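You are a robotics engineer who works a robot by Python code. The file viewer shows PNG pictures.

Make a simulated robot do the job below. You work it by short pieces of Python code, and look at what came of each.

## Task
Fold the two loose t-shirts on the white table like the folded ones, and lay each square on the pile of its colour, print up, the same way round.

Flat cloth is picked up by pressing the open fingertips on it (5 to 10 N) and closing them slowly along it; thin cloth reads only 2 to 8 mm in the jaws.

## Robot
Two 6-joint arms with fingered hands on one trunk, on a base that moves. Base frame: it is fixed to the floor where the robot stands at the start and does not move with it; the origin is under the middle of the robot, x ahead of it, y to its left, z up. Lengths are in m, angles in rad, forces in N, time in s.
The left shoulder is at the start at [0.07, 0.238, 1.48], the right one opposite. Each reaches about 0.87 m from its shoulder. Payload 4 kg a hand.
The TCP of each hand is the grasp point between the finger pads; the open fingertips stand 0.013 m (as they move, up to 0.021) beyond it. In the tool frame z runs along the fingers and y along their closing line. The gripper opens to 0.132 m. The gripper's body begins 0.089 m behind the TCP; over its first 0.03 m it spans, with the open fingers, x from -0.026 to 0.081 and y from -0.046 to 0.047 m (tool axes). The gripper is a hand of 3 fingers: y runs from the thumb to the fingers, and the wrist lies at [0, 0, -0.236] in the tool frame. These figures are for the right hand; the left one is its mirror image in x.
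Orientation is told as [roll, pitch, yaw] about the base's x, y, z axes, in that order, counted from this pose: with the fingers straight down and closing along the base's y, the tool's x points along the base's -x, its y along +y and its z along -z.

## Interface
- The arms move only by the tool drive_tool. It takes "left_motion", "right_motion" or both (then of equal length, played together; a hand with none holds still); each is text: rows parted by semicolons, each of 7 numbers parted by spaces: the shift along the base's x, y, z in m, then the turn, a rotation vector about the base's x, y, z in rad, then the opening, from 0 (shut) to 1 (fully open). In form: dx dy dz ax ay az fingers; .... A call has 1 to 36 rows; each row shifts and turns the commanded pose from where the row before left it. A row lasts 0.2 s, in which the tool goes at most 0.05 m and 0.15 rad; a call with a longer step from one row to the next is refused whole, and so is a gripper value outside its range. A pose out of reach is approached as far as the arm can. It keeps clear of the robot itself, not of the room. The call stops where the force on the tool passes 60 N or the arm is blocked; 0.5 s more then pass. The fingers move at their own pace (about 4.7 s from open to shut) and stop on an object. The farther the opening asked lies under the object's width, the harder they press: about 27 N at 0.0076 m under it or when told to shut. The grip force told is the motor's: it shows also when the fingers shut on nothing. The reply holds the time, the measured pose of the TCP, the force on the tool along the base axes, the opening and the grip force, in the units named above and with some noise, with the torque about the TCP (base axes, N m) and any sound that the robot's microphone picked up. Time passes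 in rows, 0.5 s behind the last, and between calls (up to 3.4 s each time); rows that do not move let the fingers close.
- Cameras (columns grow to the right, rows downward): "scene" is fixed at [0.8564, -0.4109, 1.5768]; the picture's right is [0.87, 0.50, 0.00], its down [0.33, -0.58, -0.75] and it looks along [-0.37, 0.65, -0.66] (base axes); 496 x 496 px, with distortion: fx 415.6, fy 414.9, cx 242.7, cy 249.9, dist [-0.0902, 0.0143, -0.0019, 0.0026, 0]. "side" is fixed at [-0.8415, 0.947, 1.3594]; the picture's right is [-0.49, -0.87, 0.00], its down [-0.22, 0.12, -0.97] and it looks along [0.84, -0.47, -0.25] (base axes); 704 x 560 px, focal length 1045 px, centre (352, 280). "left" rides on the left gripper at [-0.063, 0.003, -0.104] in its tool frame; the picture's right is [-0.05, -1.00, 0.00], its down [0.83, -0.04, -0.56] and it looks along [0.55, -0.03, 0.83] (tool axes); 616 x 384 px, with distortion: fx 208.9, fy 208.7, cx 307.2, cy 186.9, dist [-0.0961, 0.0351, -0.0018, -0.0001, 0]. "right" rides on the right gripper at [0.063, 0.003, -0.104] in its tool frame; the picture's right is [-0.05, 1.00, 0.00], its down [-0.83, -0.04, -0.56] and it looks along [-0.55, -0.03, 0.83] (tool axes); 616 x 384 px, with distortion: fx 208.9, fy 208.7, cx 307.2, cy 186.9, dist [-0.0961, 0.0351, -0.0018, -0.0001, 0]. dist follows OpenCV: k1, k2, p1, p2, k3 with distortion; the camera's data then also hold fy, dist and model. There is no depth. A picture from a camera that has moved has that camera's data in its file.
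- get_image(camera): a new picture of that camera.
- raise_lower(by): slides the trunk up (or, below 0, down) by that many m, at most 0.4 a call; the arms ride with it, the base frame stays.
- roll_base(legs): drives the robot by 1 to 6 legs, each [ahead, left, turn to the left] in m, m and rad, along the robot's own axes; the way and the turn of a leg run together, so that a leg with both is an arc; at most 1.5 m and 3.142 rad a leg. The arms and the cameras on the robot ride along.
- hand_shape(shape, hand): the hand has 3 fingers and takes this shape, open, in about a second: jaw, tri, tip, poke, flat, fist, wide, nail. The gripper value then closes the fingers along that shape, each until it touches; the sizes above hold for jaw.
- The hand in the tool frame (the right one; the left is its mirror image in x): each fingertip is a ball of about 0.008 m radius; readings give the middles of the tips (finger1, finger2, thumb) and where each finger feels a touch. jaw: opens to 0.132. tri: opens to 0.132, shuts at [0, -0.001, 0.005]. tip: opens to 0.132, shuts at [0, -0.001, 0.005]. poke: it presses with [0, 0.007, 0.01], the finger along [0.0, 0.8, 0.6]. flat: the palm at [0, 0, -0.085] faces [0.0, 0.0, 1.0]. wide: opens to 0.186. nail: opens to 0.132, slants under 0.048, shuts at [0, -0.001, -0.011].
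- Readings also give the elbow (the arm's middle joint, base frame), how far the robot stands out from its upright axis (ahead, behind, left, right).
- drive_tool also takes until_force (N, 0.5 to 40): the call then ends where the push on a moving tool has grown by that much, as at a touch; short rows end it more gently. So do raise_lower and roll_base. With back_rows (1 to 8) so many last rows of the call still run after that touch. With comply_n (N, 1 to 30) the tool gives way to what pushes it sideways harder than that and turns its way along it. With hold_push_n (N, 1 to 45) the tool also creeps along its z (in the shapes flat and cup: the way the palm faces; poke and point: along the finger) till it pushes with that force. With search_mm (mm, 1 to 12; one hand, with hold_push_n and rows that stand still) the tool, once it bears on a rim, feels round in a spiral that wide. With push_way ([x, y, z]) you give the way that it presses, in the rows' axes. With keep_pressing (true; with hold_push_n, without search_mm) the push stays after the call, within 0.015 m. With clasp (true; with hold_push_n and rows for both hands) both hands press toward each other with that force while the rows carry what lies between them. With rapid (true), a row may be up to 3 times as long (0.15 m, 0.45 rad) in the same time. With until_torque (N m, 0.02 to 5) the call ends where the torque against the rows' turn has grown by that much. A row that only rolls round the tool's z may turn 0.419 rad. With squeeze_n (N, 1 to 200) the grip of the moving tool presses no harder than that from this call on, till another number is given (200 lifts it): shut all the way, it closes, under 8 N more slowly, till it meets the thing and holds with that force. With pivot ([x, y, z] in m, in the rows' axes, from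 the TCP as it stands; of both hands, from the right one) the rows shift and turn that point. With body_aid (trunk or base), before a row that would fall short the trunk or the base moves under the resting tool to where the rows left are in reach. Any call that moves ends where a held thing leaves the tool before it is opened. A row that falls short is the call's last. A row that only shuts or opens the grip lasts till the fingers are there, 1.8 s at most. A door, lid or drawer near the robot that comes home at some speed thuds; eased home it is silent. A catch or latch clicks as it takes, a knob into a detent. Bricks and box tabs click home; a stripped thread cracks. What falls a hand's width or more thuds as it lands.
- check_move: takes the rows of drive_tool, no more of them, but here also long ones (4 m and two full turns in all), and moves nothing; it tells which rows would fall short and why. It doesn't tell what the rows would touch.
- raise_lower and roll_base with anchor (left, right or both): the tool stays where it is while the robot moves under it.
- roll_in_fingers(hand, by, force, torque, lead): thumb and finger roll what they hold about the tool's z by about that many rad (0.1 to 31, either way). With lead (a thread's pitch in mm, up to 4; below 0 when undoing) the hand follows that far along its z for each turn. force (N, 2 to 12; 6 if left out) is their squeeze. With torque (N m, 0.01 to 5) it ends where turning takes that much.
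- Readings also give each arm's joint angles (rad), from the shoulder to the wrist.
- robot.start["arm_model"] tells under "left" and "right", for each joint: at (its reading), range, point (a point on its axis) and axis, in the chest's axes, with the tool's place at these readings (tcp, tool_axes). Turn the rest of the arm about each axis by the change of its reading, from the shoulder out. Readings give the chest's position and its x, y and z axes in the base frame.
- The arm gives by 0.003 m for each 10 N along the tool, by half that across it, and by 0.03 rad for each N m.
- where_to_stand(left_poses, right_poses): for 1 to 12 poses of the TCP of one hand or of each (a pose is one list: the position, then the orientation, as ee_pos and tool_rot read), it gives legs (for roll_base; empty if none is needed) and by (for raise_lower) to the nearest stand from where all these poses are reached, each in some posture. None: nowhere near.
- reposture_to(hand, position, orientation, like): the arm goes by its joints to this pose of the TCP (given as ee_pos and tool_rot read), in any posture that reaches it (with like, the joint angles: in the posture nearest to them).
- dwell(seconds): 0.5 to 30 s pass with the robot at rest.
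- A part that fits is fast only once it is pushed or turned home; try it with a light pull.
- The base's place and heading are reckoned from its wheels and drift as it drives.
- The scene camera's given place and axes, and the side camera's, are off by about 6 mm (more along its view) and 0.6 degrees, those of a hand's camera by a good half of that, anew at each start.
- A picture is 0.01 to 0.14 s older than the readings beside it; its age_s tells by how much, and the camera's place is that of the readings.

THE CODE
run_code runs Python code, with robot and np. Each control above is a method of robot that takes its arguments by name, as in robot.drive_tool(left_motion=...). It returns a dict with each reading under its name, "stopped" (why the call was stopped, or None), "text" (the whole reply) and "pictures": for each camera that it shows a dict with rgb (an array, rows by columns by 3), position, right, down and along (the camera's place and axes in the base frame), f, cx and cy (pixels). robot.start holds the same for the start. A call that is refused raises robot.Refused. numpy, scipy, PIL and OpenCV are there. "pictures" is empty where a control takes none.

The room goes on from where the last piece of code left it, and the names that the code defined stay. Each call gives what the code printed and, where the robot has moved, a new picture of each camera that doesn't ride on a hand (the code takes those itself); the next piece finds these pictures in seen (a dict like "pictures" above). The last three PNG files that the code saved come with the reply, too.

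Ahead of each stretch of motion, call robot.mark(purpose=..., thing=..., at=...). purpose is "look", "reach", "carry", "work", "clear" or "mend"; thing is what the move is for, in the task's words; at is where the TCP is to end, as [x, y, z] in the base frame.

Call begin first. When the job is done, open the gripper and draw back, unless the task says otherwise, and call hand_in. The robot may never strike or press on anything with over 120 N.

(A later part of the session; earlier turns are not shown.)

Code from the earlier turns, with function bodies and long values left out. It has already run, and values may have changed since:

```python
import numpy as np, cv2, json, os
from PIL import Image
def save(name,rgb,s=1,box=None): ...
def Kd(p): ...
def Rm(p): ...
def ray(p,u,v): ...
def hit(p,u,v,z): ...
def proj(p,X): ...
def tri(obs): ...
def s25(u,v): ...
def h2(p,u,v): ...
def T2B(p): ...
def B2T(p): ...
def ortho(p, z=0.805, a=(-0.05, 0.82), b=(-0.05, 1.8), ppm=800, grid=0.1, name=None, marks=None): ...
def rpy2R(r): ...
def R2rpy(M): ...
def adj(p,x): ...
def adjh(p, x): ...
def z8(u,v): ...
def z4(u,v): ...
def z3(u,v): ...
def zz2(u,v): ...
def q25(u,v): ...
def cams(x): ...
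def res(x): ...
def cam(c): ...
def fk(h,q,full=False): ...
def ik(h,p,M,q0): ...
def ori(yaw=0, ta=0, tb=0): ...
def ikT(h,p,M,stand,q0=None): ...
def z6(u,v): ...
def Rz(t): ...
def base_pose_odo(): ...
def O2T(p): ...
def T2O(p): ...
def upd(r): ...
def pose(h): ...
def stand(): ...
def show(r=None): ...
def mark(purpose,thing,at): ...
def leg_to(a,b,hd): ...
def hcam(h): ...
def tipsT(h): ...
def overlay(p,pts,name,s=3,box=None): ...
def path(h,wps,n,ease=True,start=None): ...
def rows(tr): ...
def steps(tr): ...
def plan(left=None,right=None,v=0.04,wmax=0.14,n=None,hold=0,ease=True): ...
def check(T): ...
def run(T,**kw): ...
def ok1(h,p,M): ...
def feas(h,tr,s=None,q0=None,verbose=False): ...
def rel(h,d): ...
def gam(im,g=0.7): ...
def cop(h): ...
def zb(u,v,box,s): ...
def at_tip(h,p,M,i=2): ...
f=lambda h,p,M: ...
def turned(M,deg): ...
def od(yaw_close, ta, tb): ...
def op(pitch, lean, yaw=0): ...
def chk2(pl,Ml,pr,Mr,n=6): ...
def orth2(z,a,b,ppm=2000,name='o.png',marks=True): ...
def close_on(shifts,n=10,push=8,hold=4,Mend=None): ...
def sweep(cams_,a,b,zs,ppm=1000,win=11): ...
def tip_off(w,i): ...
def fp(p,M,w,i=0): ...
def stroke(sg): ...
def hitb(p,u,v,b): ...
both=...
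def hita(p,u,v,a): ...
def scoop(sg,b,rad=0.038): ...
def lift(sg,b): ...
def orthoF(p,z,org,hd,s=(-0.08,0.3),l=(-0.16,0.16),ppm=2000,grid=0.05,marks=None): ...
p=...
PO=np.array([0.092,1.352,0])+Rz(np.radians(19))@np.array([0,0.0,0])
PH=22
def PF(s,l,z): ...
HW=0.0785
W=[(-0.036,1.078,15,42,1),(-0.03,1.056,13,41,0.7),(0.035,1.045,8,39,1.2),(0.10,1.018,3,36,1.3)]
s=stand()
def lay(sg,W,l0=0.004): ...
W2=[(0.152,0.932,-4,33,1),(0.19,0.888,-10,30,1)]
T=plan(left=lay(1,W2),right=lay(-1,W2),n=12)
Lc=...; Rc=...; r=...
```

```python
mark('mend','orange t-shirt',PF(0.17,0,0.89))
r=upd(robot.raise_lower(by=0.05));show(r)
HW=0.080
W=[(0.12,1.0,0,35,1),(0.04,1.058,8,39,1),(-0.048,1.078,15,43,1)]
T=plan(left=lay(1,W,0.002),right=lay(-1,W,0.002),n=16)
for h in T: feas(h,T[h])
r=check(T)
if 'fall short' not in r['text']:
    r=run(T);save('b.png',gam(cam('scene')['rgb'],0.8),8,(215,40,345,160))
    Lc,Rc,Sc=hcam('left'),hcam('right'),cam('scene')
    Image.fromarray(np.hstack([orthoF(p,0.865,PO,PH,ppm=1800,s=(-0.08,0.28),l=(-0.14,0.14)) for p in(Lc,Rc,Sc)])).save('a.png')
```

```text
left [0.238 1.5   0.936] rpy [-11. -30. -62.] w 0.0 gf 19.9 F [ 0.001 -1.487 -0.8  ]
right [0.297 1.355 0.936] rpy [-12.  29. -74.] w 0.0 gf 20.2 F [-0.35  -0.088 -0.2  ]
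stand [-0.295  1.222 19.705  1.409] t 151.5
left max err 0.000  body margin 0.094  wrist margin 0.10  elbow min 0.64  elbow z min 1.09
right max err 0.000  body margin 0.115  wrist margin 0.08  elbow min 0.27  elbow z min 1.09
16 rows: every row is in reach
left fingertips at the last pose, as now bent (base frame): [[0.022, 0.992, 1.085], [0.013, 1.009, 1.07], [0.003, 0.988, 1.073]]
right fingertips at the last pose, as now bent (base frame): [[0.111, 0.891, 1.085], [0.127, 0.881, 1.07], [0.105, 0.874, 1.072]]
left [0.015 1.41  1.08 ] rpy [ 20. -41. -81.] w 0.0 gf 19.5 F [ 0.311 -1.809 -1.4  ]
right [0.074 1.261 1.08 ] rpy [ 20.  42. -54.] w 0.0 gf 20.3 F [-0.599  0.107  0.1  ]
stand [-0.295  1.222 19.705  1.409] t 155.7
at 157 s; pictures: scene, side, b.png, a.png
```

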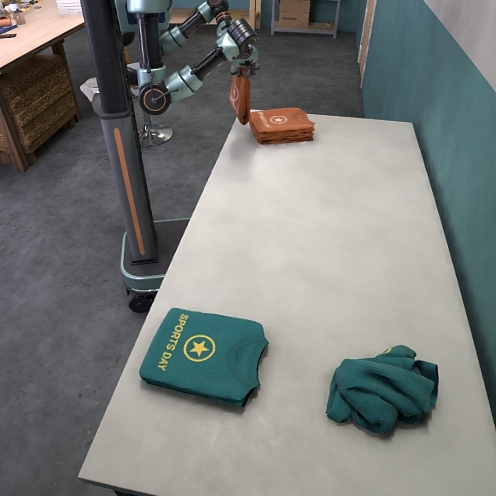

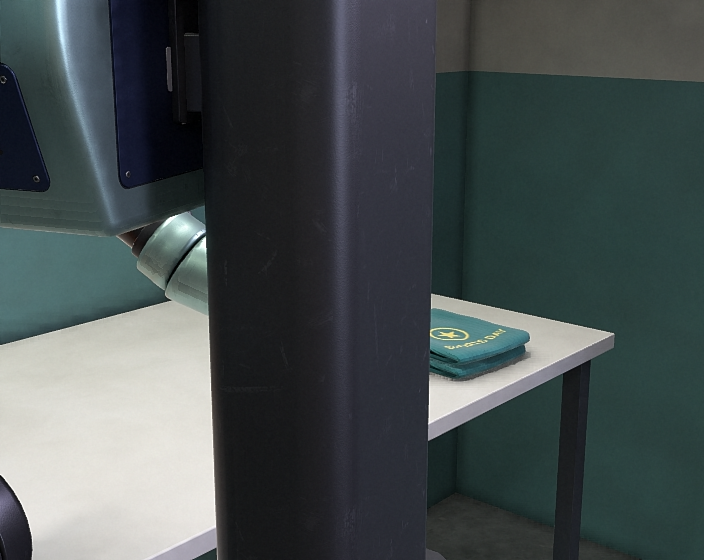

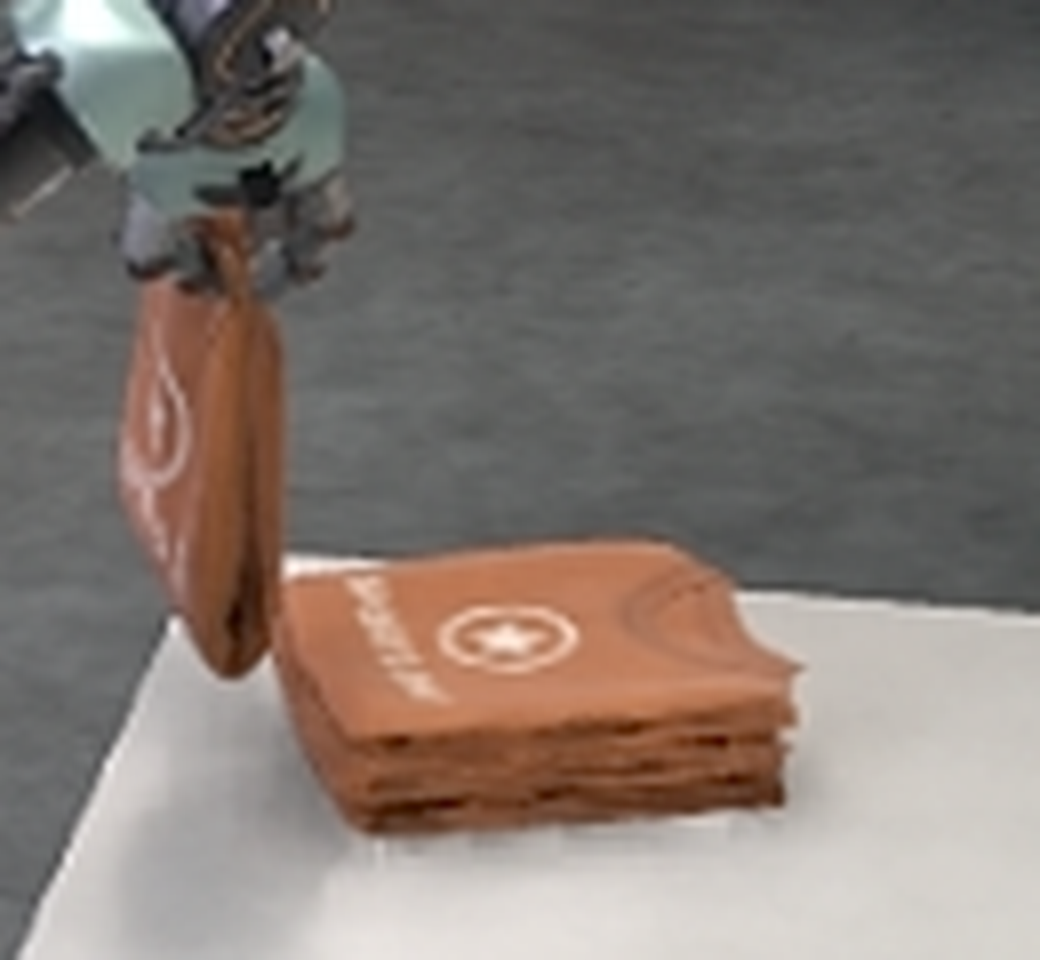

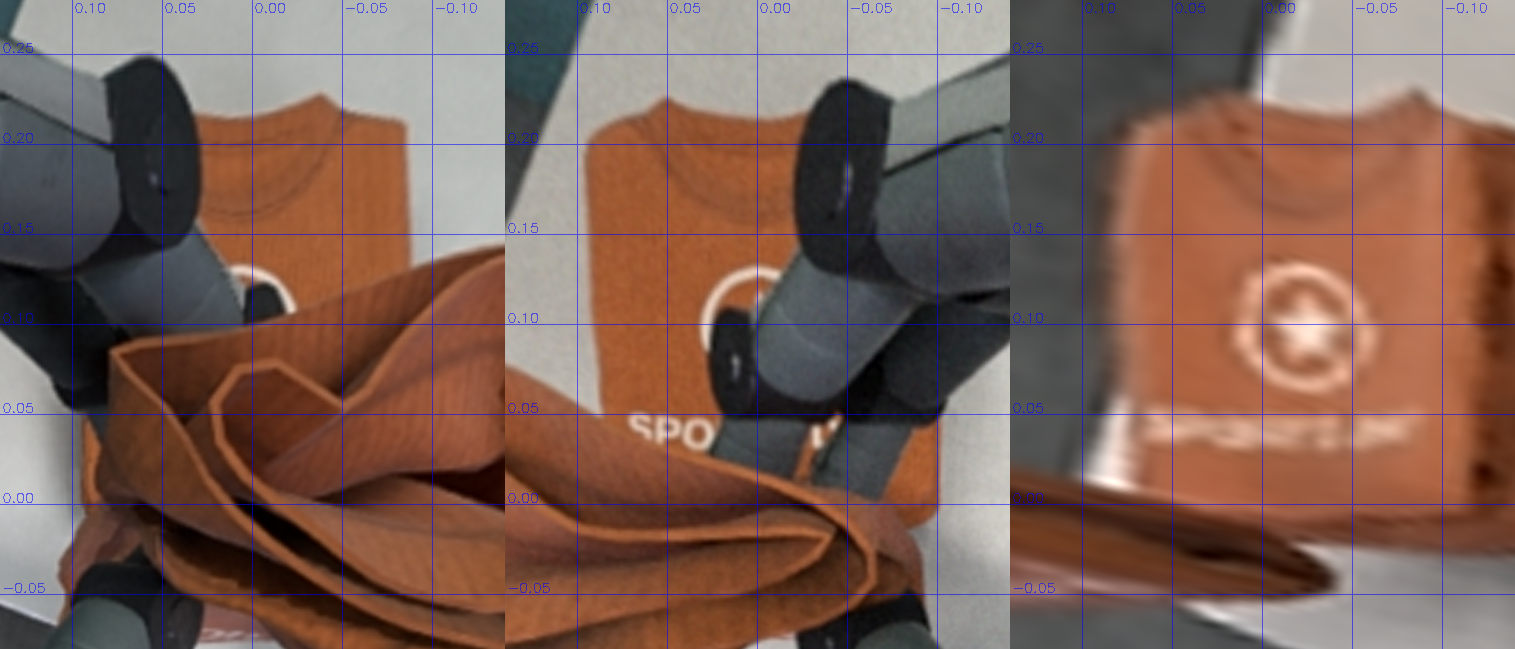

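```python
mark('carry','orange t-shirt',PF(0.17,0,0.89))
W=[(-0.03,1.046,12,41,1),(0.02,1.036,8,39,1),(0.08,1.005,3,36,1.2),(0.128,0.952,-3,33,1.2),(0.158,0.89,-8,30,1.2)]
T=plan(left=lay(1,W,0.003),right=lay(-1,W,0.003),n=26)
for h in T: feas(h,T[h])
r=check(T)
if 'fall short' not in r['text']:
    r=run(T);save('b.png',gam(cam('scene')['rgb'],0.8),9,(230,60,350,160))
    Lc,Rc,Sc=hcam('left'),hcam('right'),cam('scene')
    Image.fromarray(np.hstack([orthoF(p,0.885,PO,PH,ppm=2200,s=(-0.06,0.28),l=(-0.14,0.14)) for p in(Lc,Rc)])).save('a.png')
```

```text
left max err 0.000  body margin 0.088  wrist margin 0.15  elbow min 0.79  elbow z min 1.09
right max err 0.000  body margin 0.101  wrist margin 0.12  elbow min 0.63  elbow z min 1.09
26 rows: every row is in reach
left fingertips at the last pose, as now bent (base frame): [[0.178, 1.131, 0.89], [0.163, 1.146, 0.879], [0.157, 1.126, 0.887]]
right fingertips at the last pose, as now bent (base frame): [[0.267, 1.032, 0.89], [0.281, 1.015, 0.879], [0.259, 1.011, 0.887]]
left [0.207 1.488 0.89 ] rpy [ -9. -30. -64.] w 0.0 gf 20.3 F [ 0.318 -1.493  0.4  ]
right [0.268 1.34  0.889] rpy [ -9.  29. -72.] w 0.0 gf 20.1 F [ 0.188 -0.067  1.1  ]
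stand [-0.295  1.222 19.705  1.409] t 163.3
at 165 s; pictures: scene, side, b.png, a.png
```

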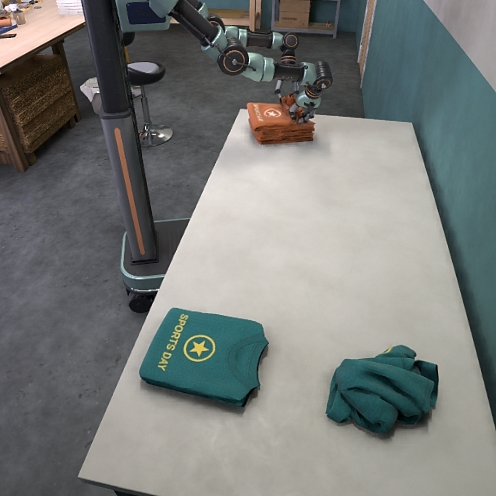

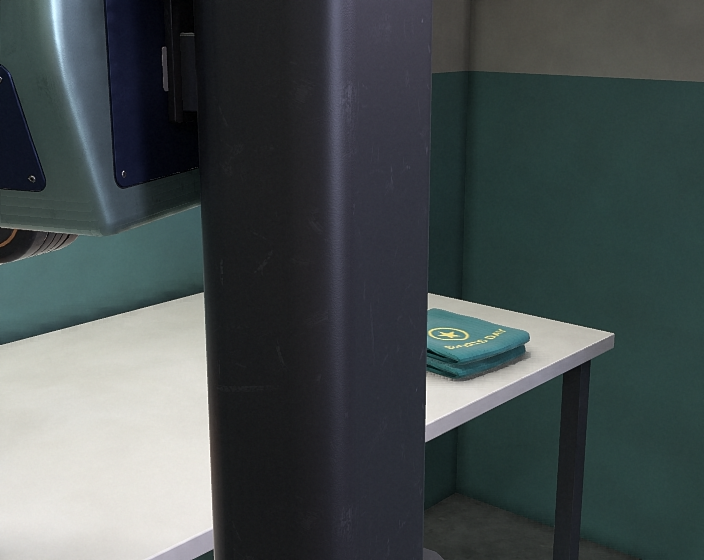

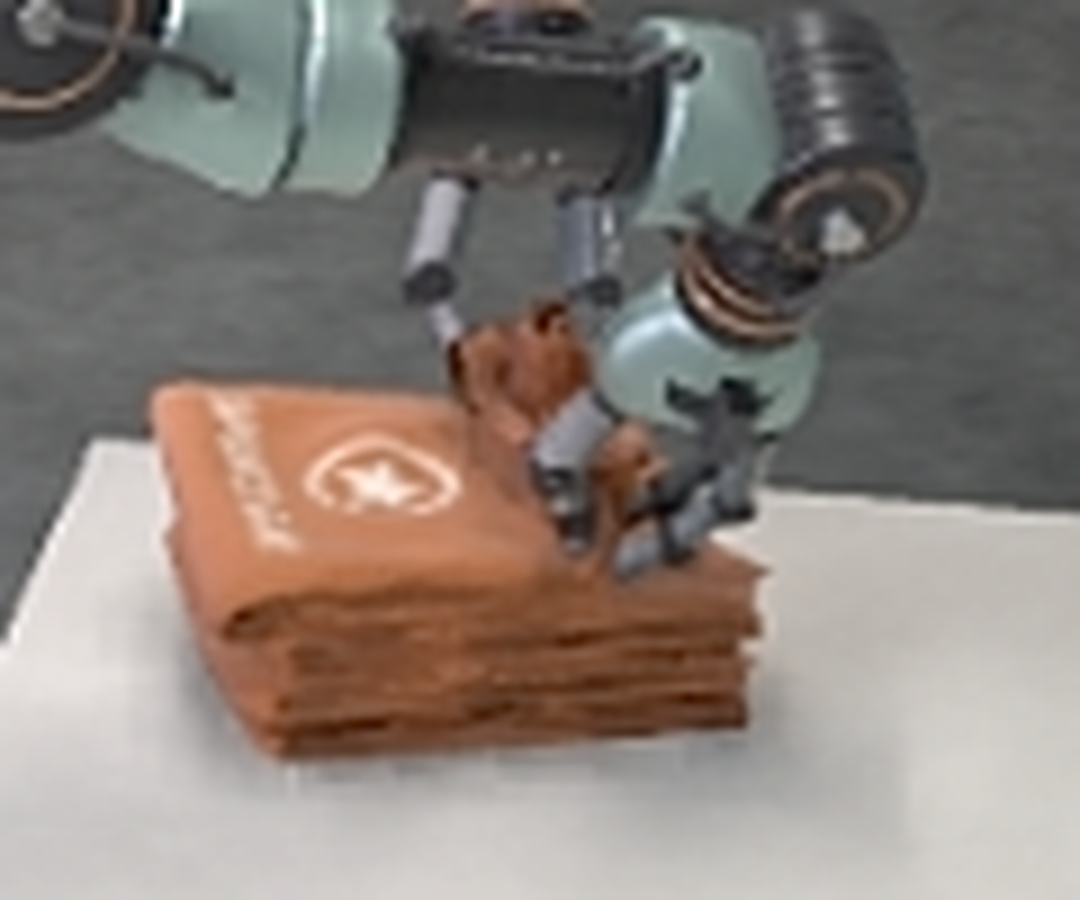

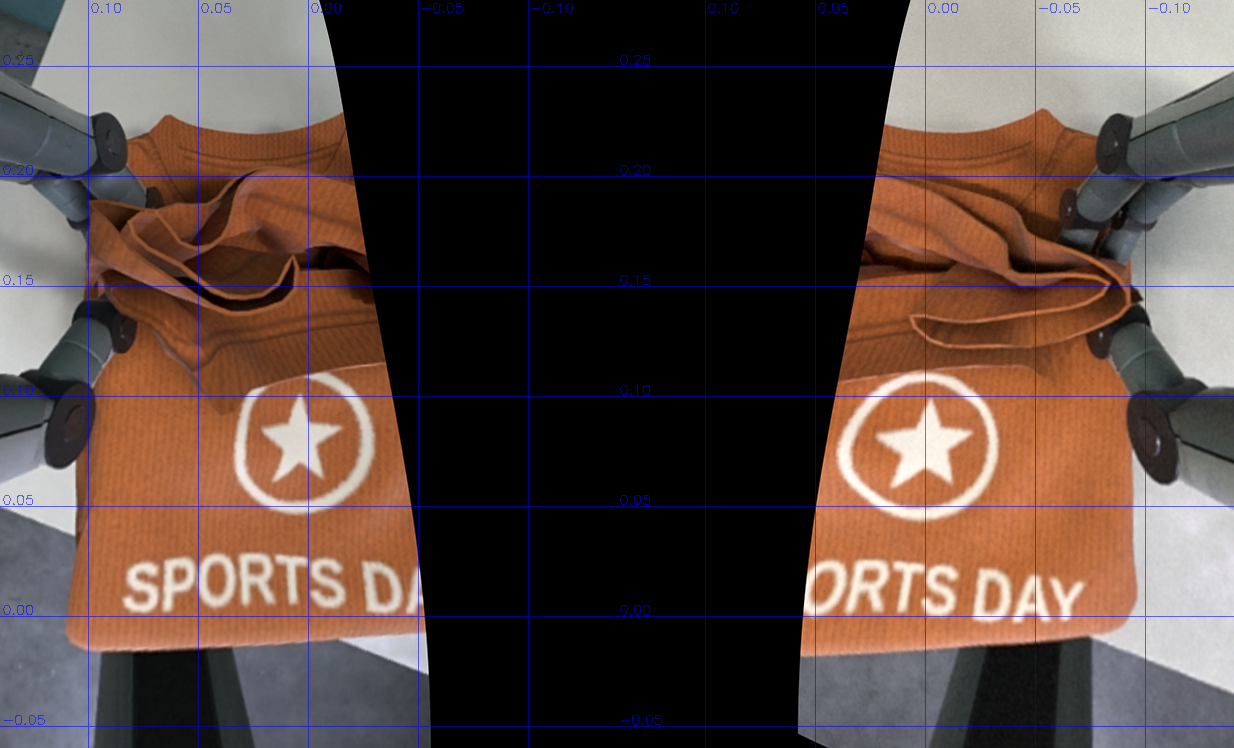

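```python
def layw(sg,W,l0=0.003): return [(PF(s,sg*hw+l0,z),op(p,-sg*ln,PH),w,t) for s,hw,z,p,ln,w,t in W]
W=[(0.172,0.08,0.889,-8,30,0,3),(0.182,0.08,0.897,0,30,0.055,10)]
T=plan(left=layw(1,W),right=layw(-1,W),n=13,ease=False)
r=check(T)
def look_pile(z=0.885):
    save('b.png',gam(cam('scene')['rgb'],0.8),9,(230,60,350,160))
    Image.fromarray(np.hstack([orthoF(hcam(h),z,PO,PH,ppm=2200,s=(-0.06,0.29),l=(-0.14,0.14)) for h in('left','right')])).save('a.png')
if 'fall short' not in r['text']:
    mark('clear','orange t-shirt',PF(0.182,0.08,0.897))
    r=run(T,squeeze_n=200);look_pile();both(s=1.5)
```

```text
13 rows: every row is in reach
left fingertips at the last pose, as now bent (base frame): [[0.196, 1.147, 0.898], [0.182, 1.163, 0.887], [0.174, 1.142, 0.893]]
right fingertips at the last pose, as now bent (base frame): [[0.284, 1.047, 0.899], [0.299, 1.032, 0.887], [0.277, 1.026, 0.893]]
left [0.229 1.498 0.896] rpy [ -0. -30. -68.] w 0.0544 gf 0.0 F [-0.026 -1.265 -0.8  ]
right [0.289 1.35  0.897] rpy [ -0.  30. -68.] w 0.0544 gf 0.1 F [-0.283  0.101  0.2  ]
stand [-0.295  1.222 19.705  1.409] t 168.0
at 168 s; pictures: scene, side, b.png, a.png, h.png
```

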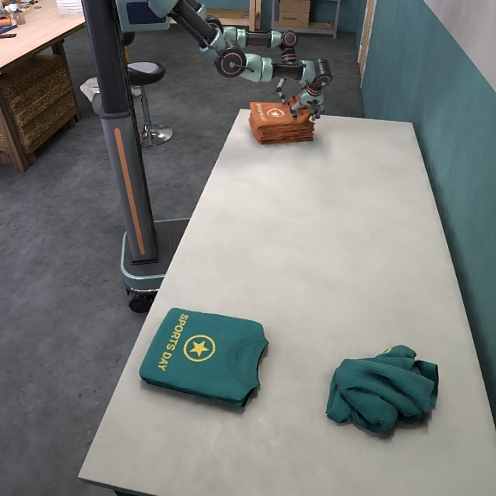

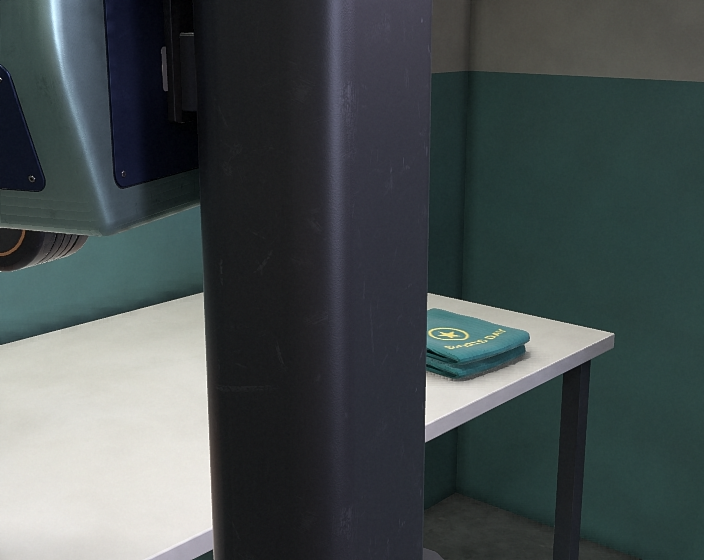

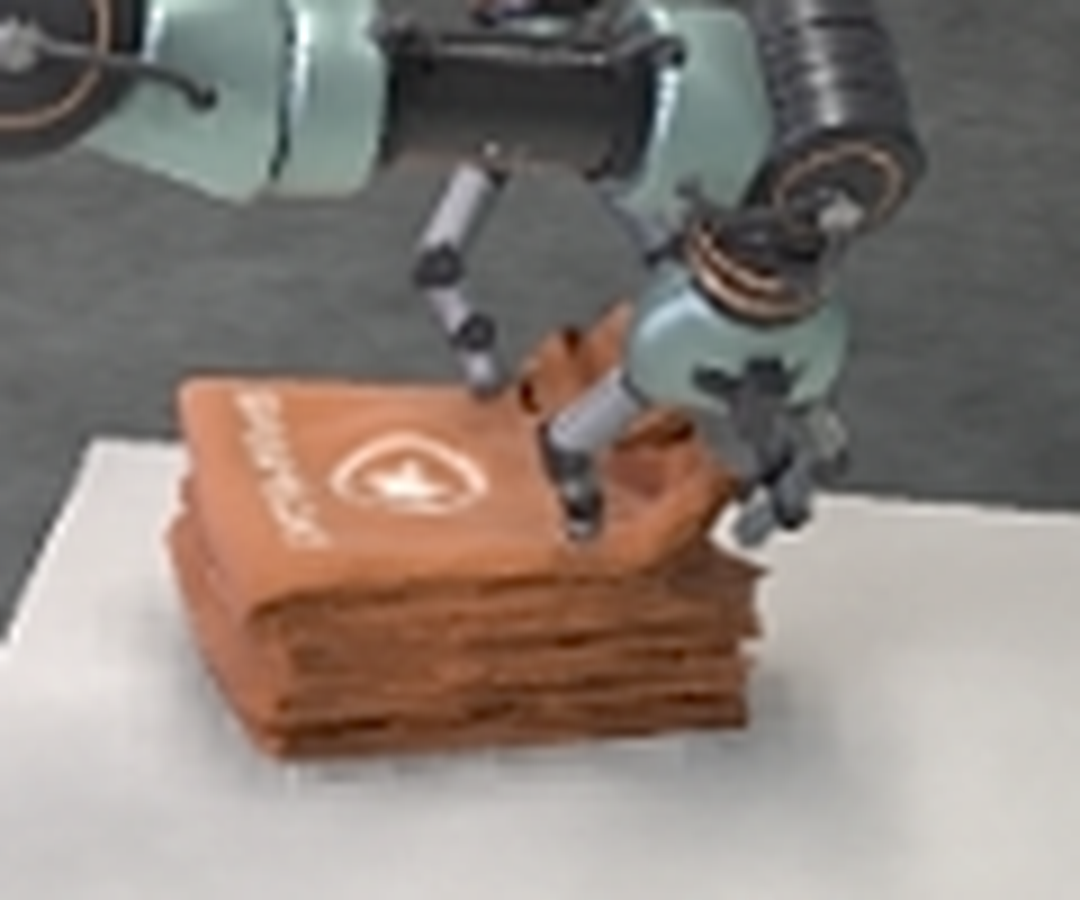

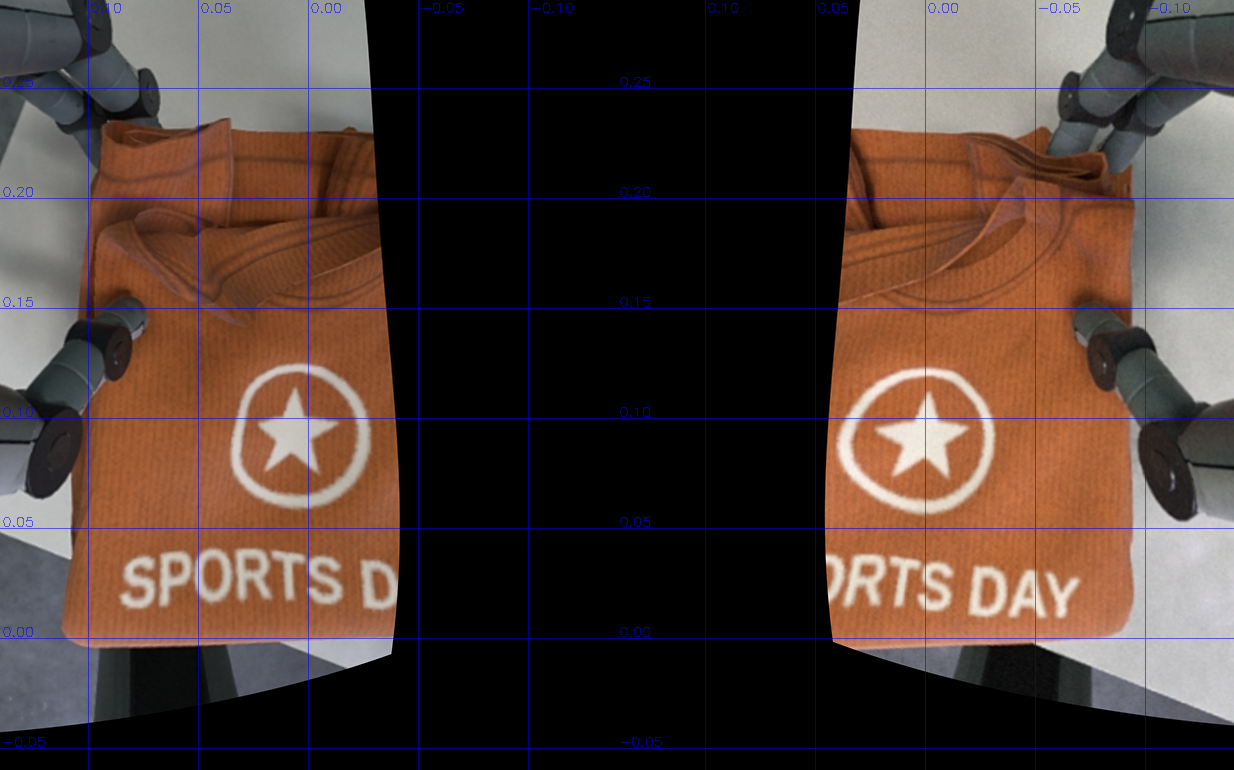

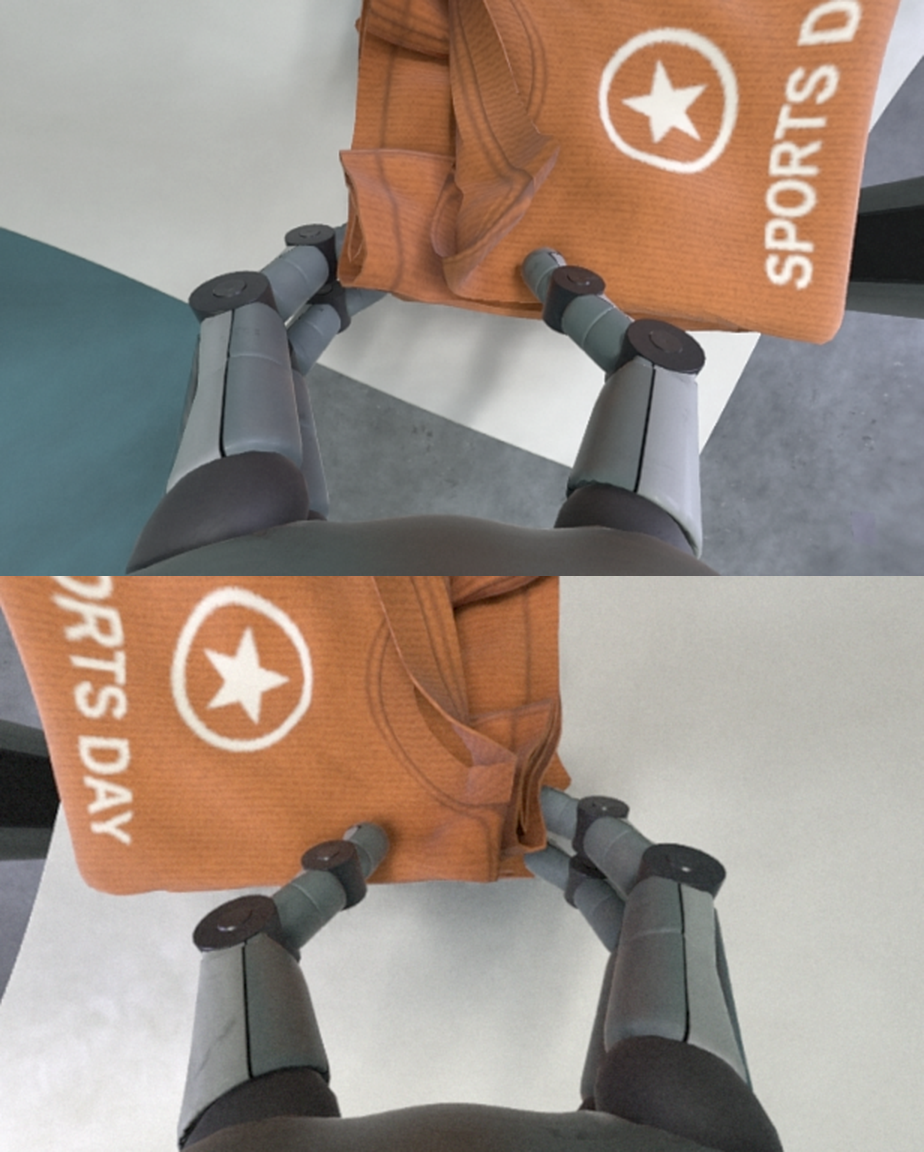

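```python
def sweepT(sg,W,w=0.055):
    out=[]
    for s_,l,z,p,ln,t in W:
        M=op(p,-sg*ln,PH);out.append((fp(PF(s_,l,z),M,w,2),M,w,t))
    return out
T=plan(left=sweepT(1,[(0.153,0.062,0.890,2,31,1),(0.178,0.048,0.888,8,32,1),(0.205,0.05,0.886,17,32,1),(0.238,0.055,0.884,27,32,1.2),(0.245,0.065,0.925,27,32,1)]),
       right=sweepT(-1,[(0.158,-0.066,0.891,3,31,1),(0.18,-0.058,0.888,10,32,1),(0.205,-0.056,0.886,19,32,1),(0.238,-0.058,0.884,30,32,1.2),(0.245,-0.065,0.925,30,32,1)]),n=20,ease=False)
for h in T: feas(h,T[h])
r=check(T)
if 'fall short' not in r['text']:
    mark('work','orange t-shirt',T['left'][-1][0])
    r=run(T);look_pile(0.88);both(s=1.5)
```

```text
left max err 0.000  body margin 0.116  wrist margin 0.56  elbow min 0.78  elbow z min 1.16
right max err 0.000  body margin 0.136  wrist margin 0.57  elbow min 0.70  elbow z min 1.17
20 rows: every row is in reach
left fingertips at the last pose, as now bent (base frame): [[0.295, 1.214, 0.963], [0.286, 1.233, 0.952], [0.242, 1.181, 0.926]]
right fingertips at the last pose, as now bent (base frame): [[0.366, 1.131, 0.965], [0.384, 1.12, 0.954], [0.329, 1.084, 0.925]]
left [0.322 1.517 0.945] rpy [ 31. -28. -84.] w 0.0548 gf 0.0 F [-0.066 -1.675 -1.1  ]
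right [0.372 1.392 0.945] rpy [ 34.  27. -51.] w 0.0546 gf 0.1 F [-0.477 -0.148 -0.1  ]
stand [-0.295  1.222 19.705  1.409] t 173.2
at 173 s; pictures: scene, side, b.png, a.png, h.png
```

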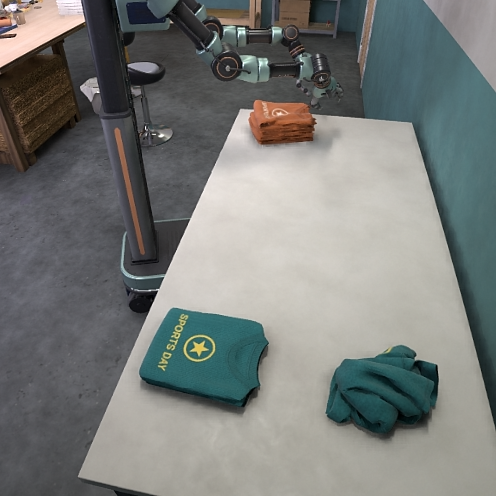

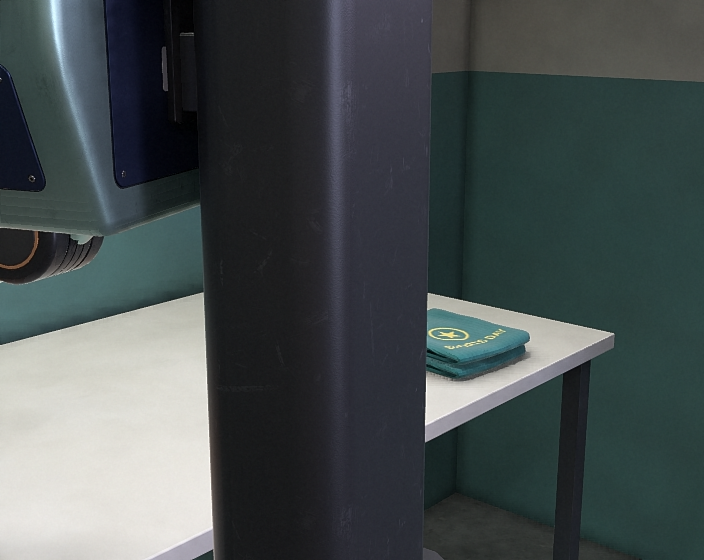

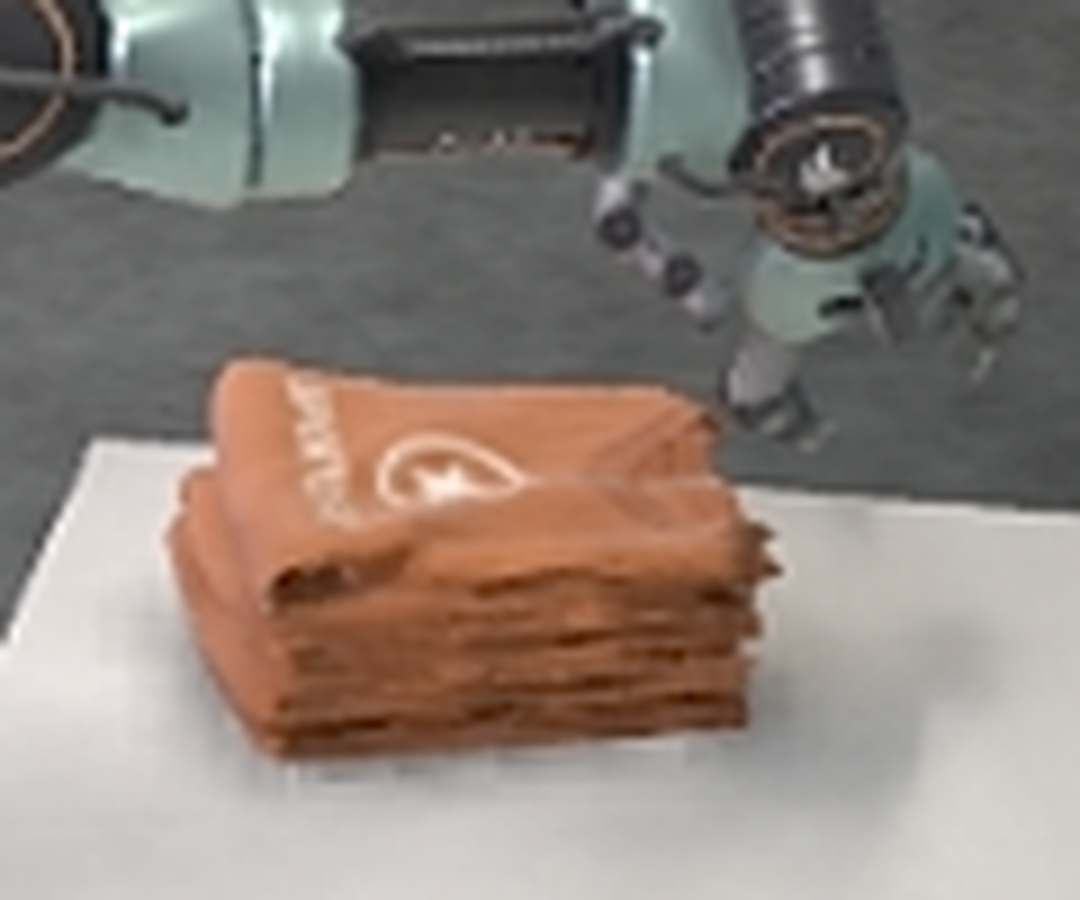

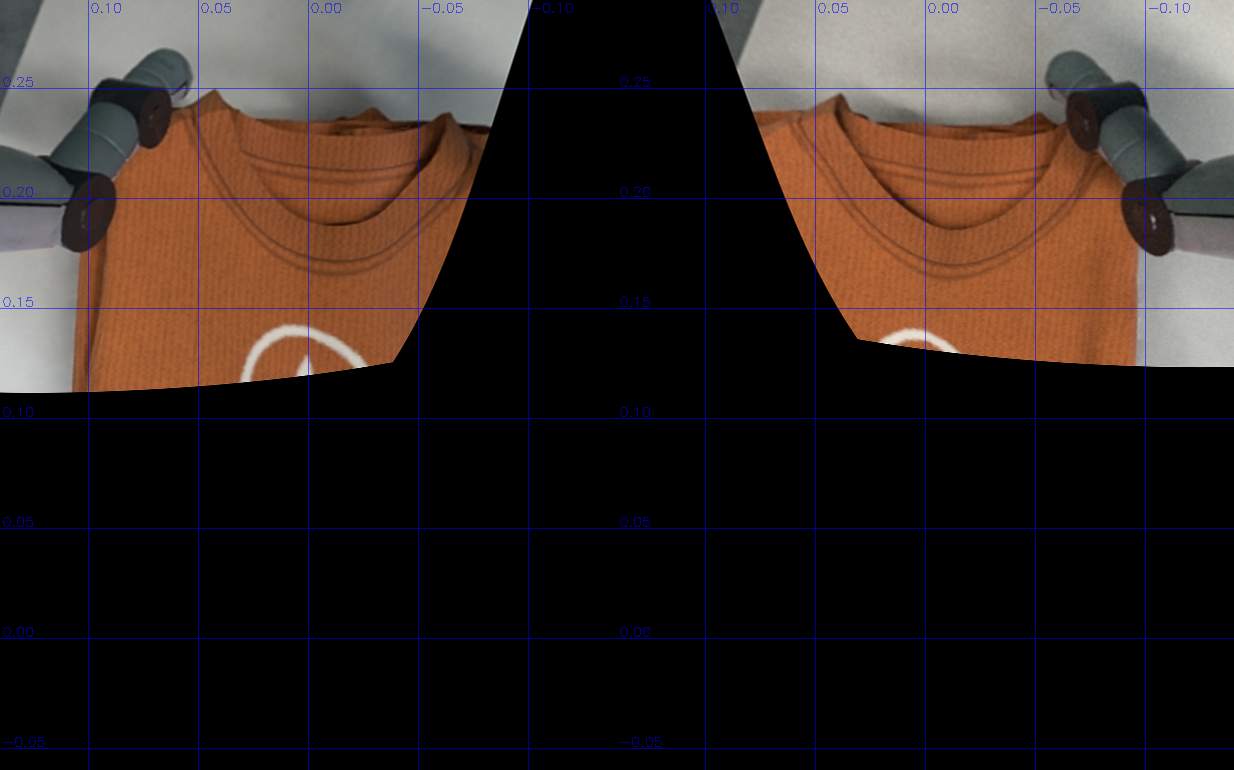

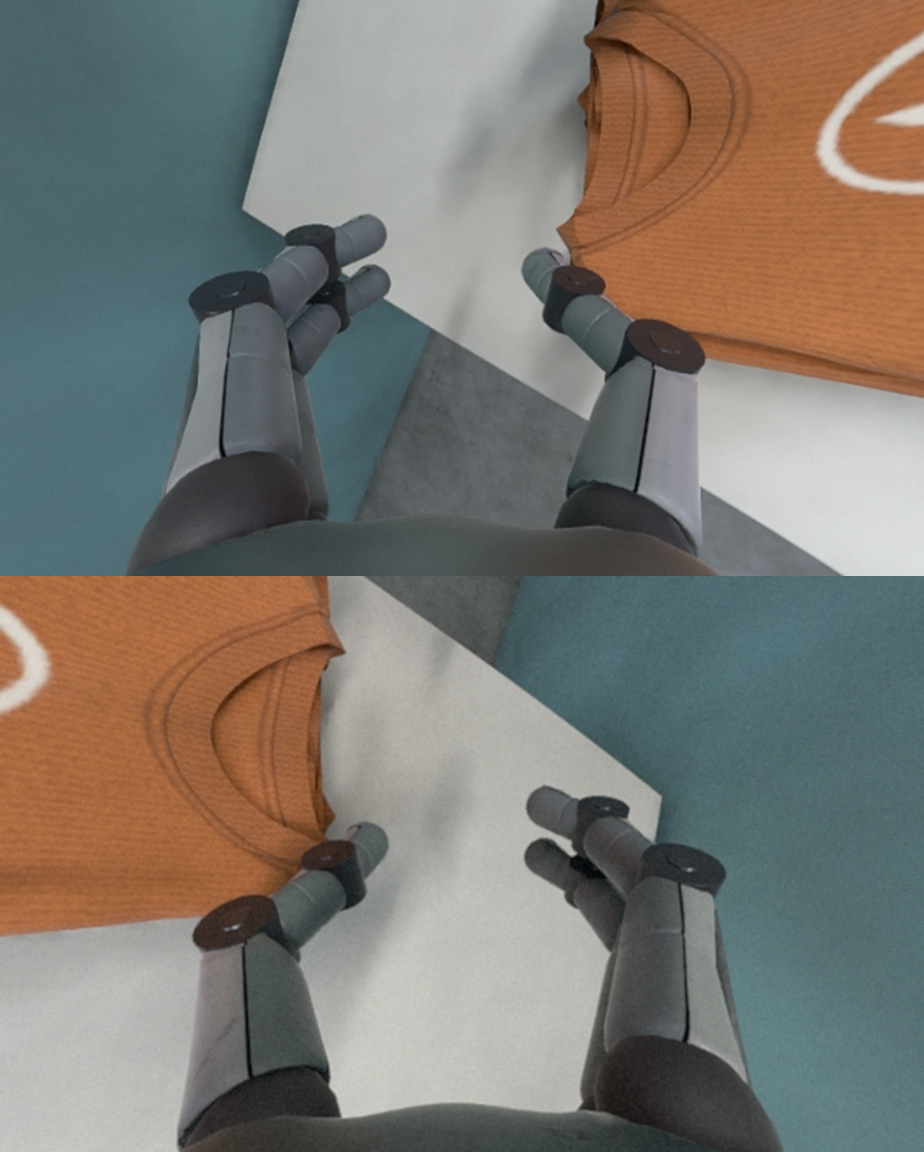

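```python
W=[(0.16,0.08,0.955,12,34,0.04,1),(0.03,0.08,0.945,0,38,0.02,1)]
T=plan(left=layw(1,W),right=layw(-1,W),n=10)
for h in T: feas(h,T[h])
r=check(T)
if 'fall short' not in r['text']:
    mark('work','orange t-shirt',PF(0.025,0.075,0.885))
    r=run(T);look_pile(0.89);both(s=1.5)
```

```text
left max err 0.000  body margin 0.105  wrist margin 0.28  elbow min 0.95  elbow z min 1.09
right max err 0.000  body margin 0.112  wrist margin 0.24  elbow min 0.88  elbow z min 1.09
10 rows: every row is in reach
left fingertips at the last pose, as now bent (base frame): [[0.104, 1.066, 0.949], [0.092, 1.08, 0.934], [0.044, 1.027, 0.942]]
right fingertips at the last pose, as now bent (base frame): [[0.193, 0.965, 0.949], [0.207, 0.952, 0.934], [0.147, 0.911, 0.942]]
left [0.089 1.441 0.945] rpy [  0. -38. -68.] w 0.0184 gf 0.0 F [ 0.123 -1.742 -1.   ]
right [0.149 1.292 0.946] rpy [ -0.  38. -68.] w 0.0191 gf 0.1 F [-0.289 -0.216 -0.1  ]
stand [-0.295  1.222 19.705  1.409] t 175.8
at 176 s; pictures: scene, side, b.png, a.png, h.png
```

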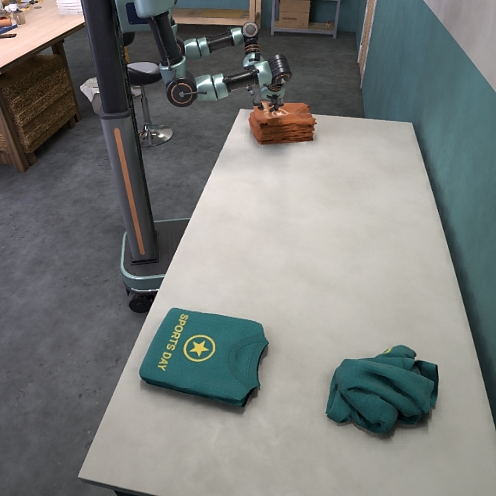

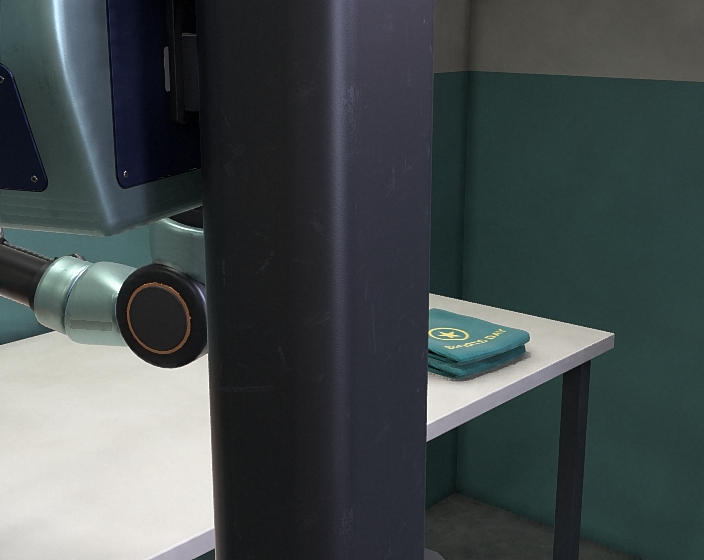

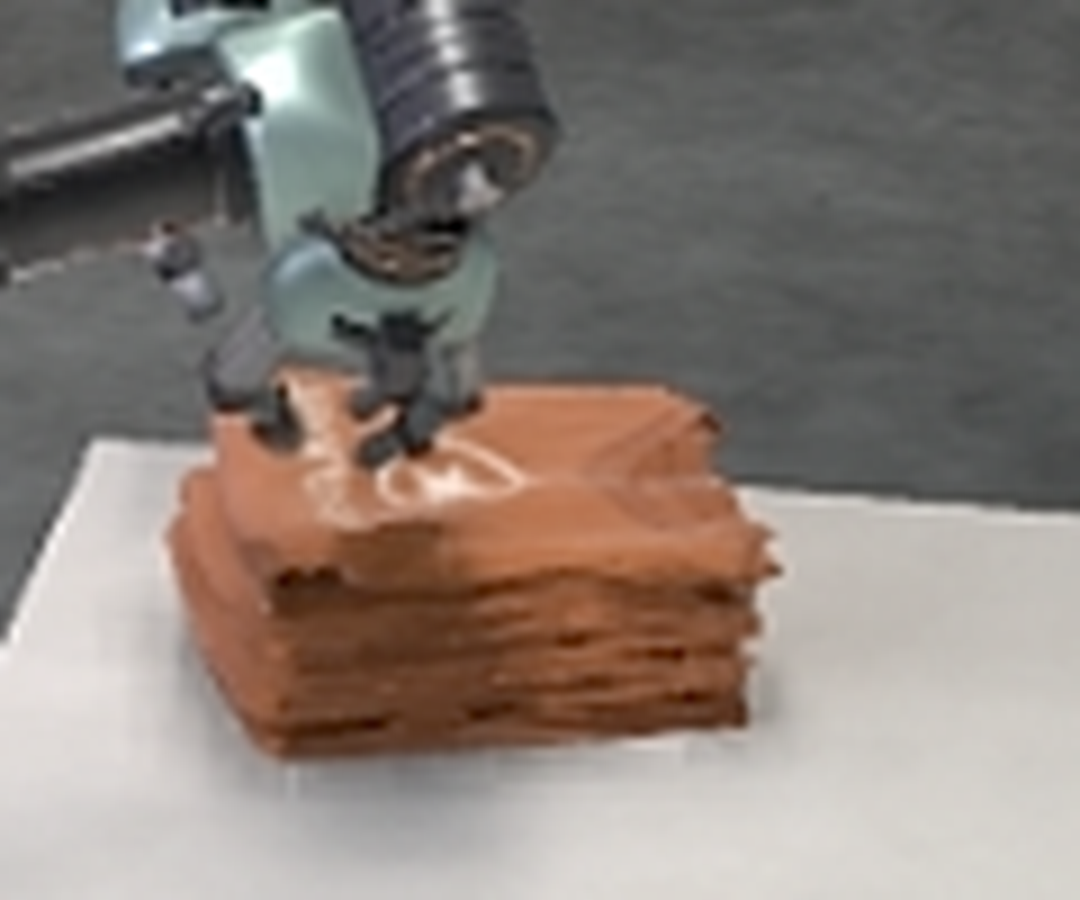

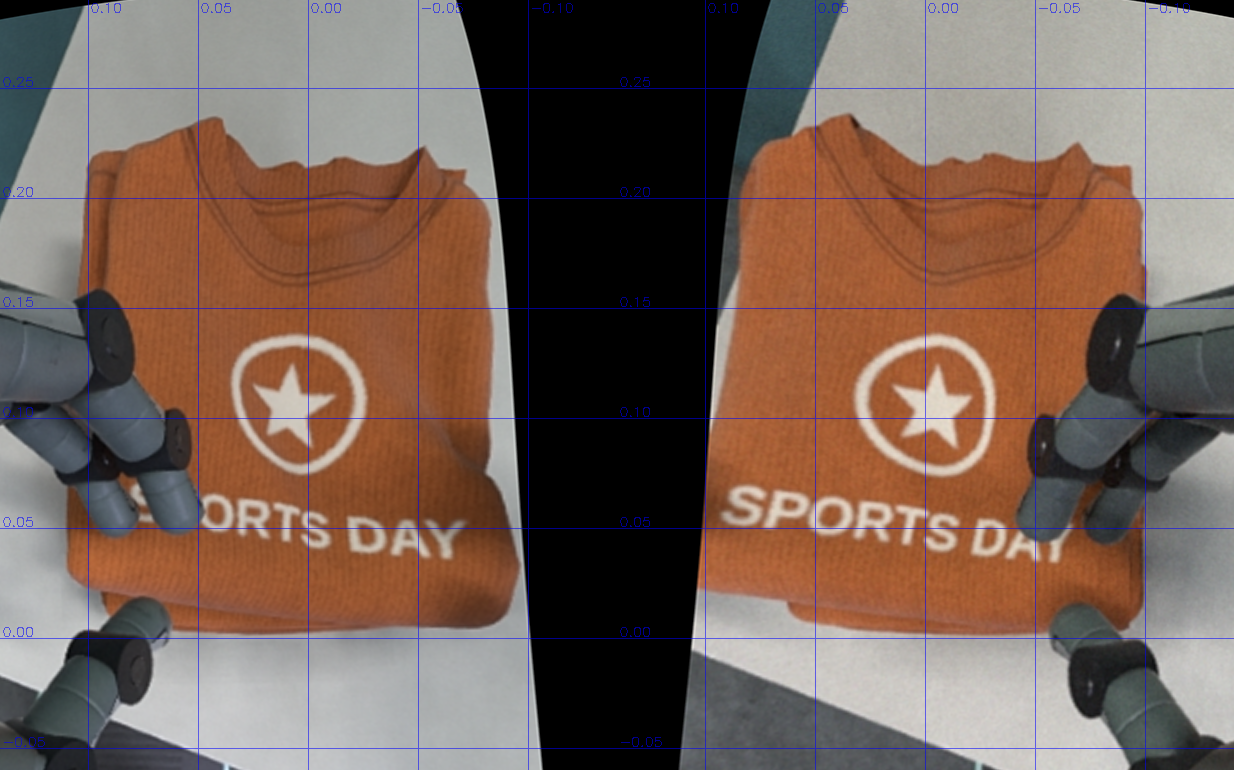

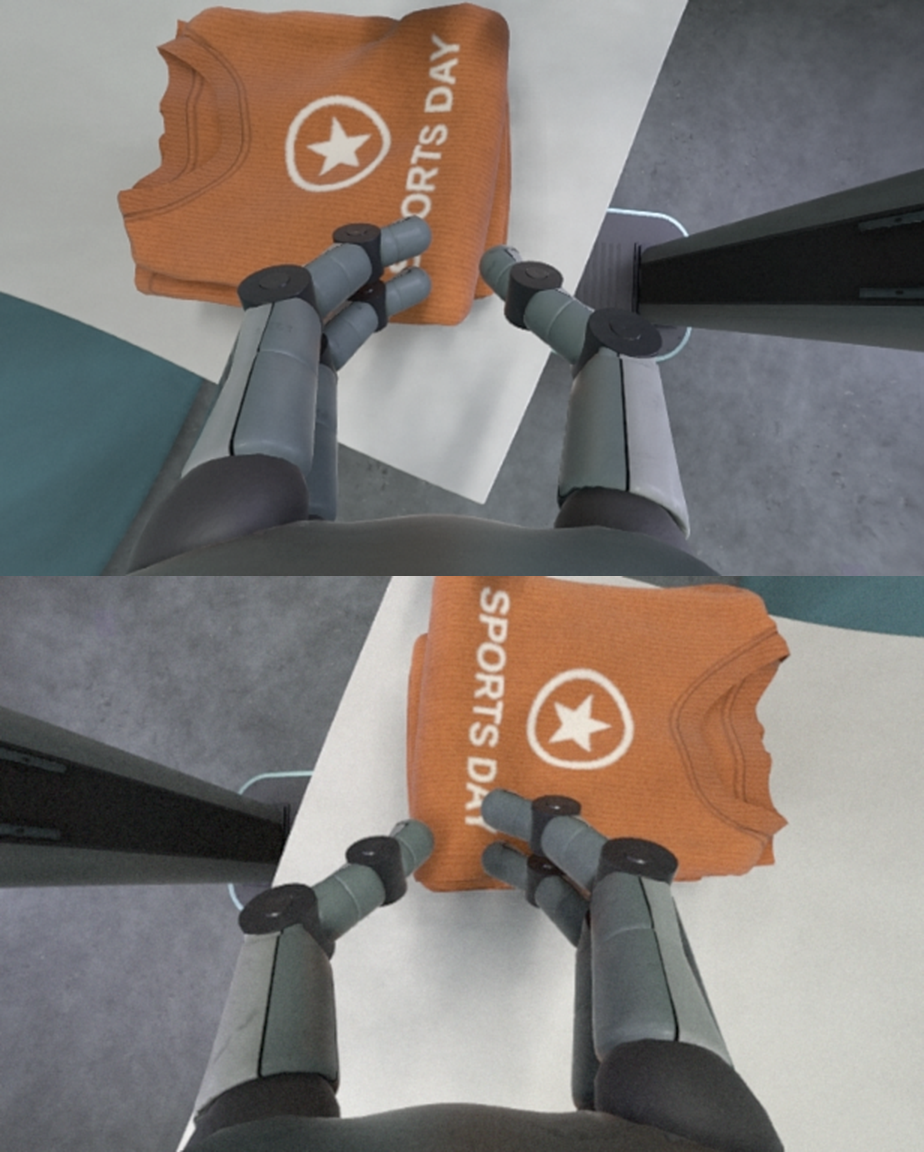

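```python
import inspect
print(stand())
for h in ('left','right'): print(h, pose(h), tipsT(h))
p=cam('scene'); save('s0',p['rgb'],2)
hl=hcam('left'); hr=hcam('right')
import numpy as np
save('h0',np.vstack([hl['rgb'],hr['rgb']]),1.5)
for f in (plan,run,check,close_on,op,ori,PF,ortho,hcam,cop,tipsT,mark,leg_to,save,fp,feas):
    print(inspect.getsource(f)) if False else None
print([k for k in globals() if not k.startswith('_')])
```

```text
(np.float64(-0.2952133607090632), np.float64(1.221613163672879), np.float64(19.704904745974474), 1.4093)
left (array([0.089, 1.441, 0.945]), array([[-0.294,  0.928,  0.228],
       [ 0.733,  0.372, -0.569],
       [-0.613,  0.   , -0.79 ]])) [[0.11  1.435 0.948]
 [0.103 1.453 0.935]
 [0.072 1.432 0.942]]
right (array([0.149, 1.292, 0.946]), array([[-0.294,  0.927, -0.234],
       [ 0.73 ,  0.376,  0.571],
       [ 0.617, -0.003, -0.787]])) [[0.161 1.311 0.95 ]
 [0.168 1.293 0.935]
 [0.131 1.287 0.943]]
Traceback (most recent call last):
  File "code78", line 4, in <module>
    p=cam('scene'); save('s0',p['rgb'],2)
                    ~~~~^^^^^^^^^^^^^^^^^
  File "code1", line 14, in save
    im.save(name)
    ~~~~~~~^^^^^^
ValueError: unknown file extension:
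at 176 s; pictures: none, as the robot has not moved
```

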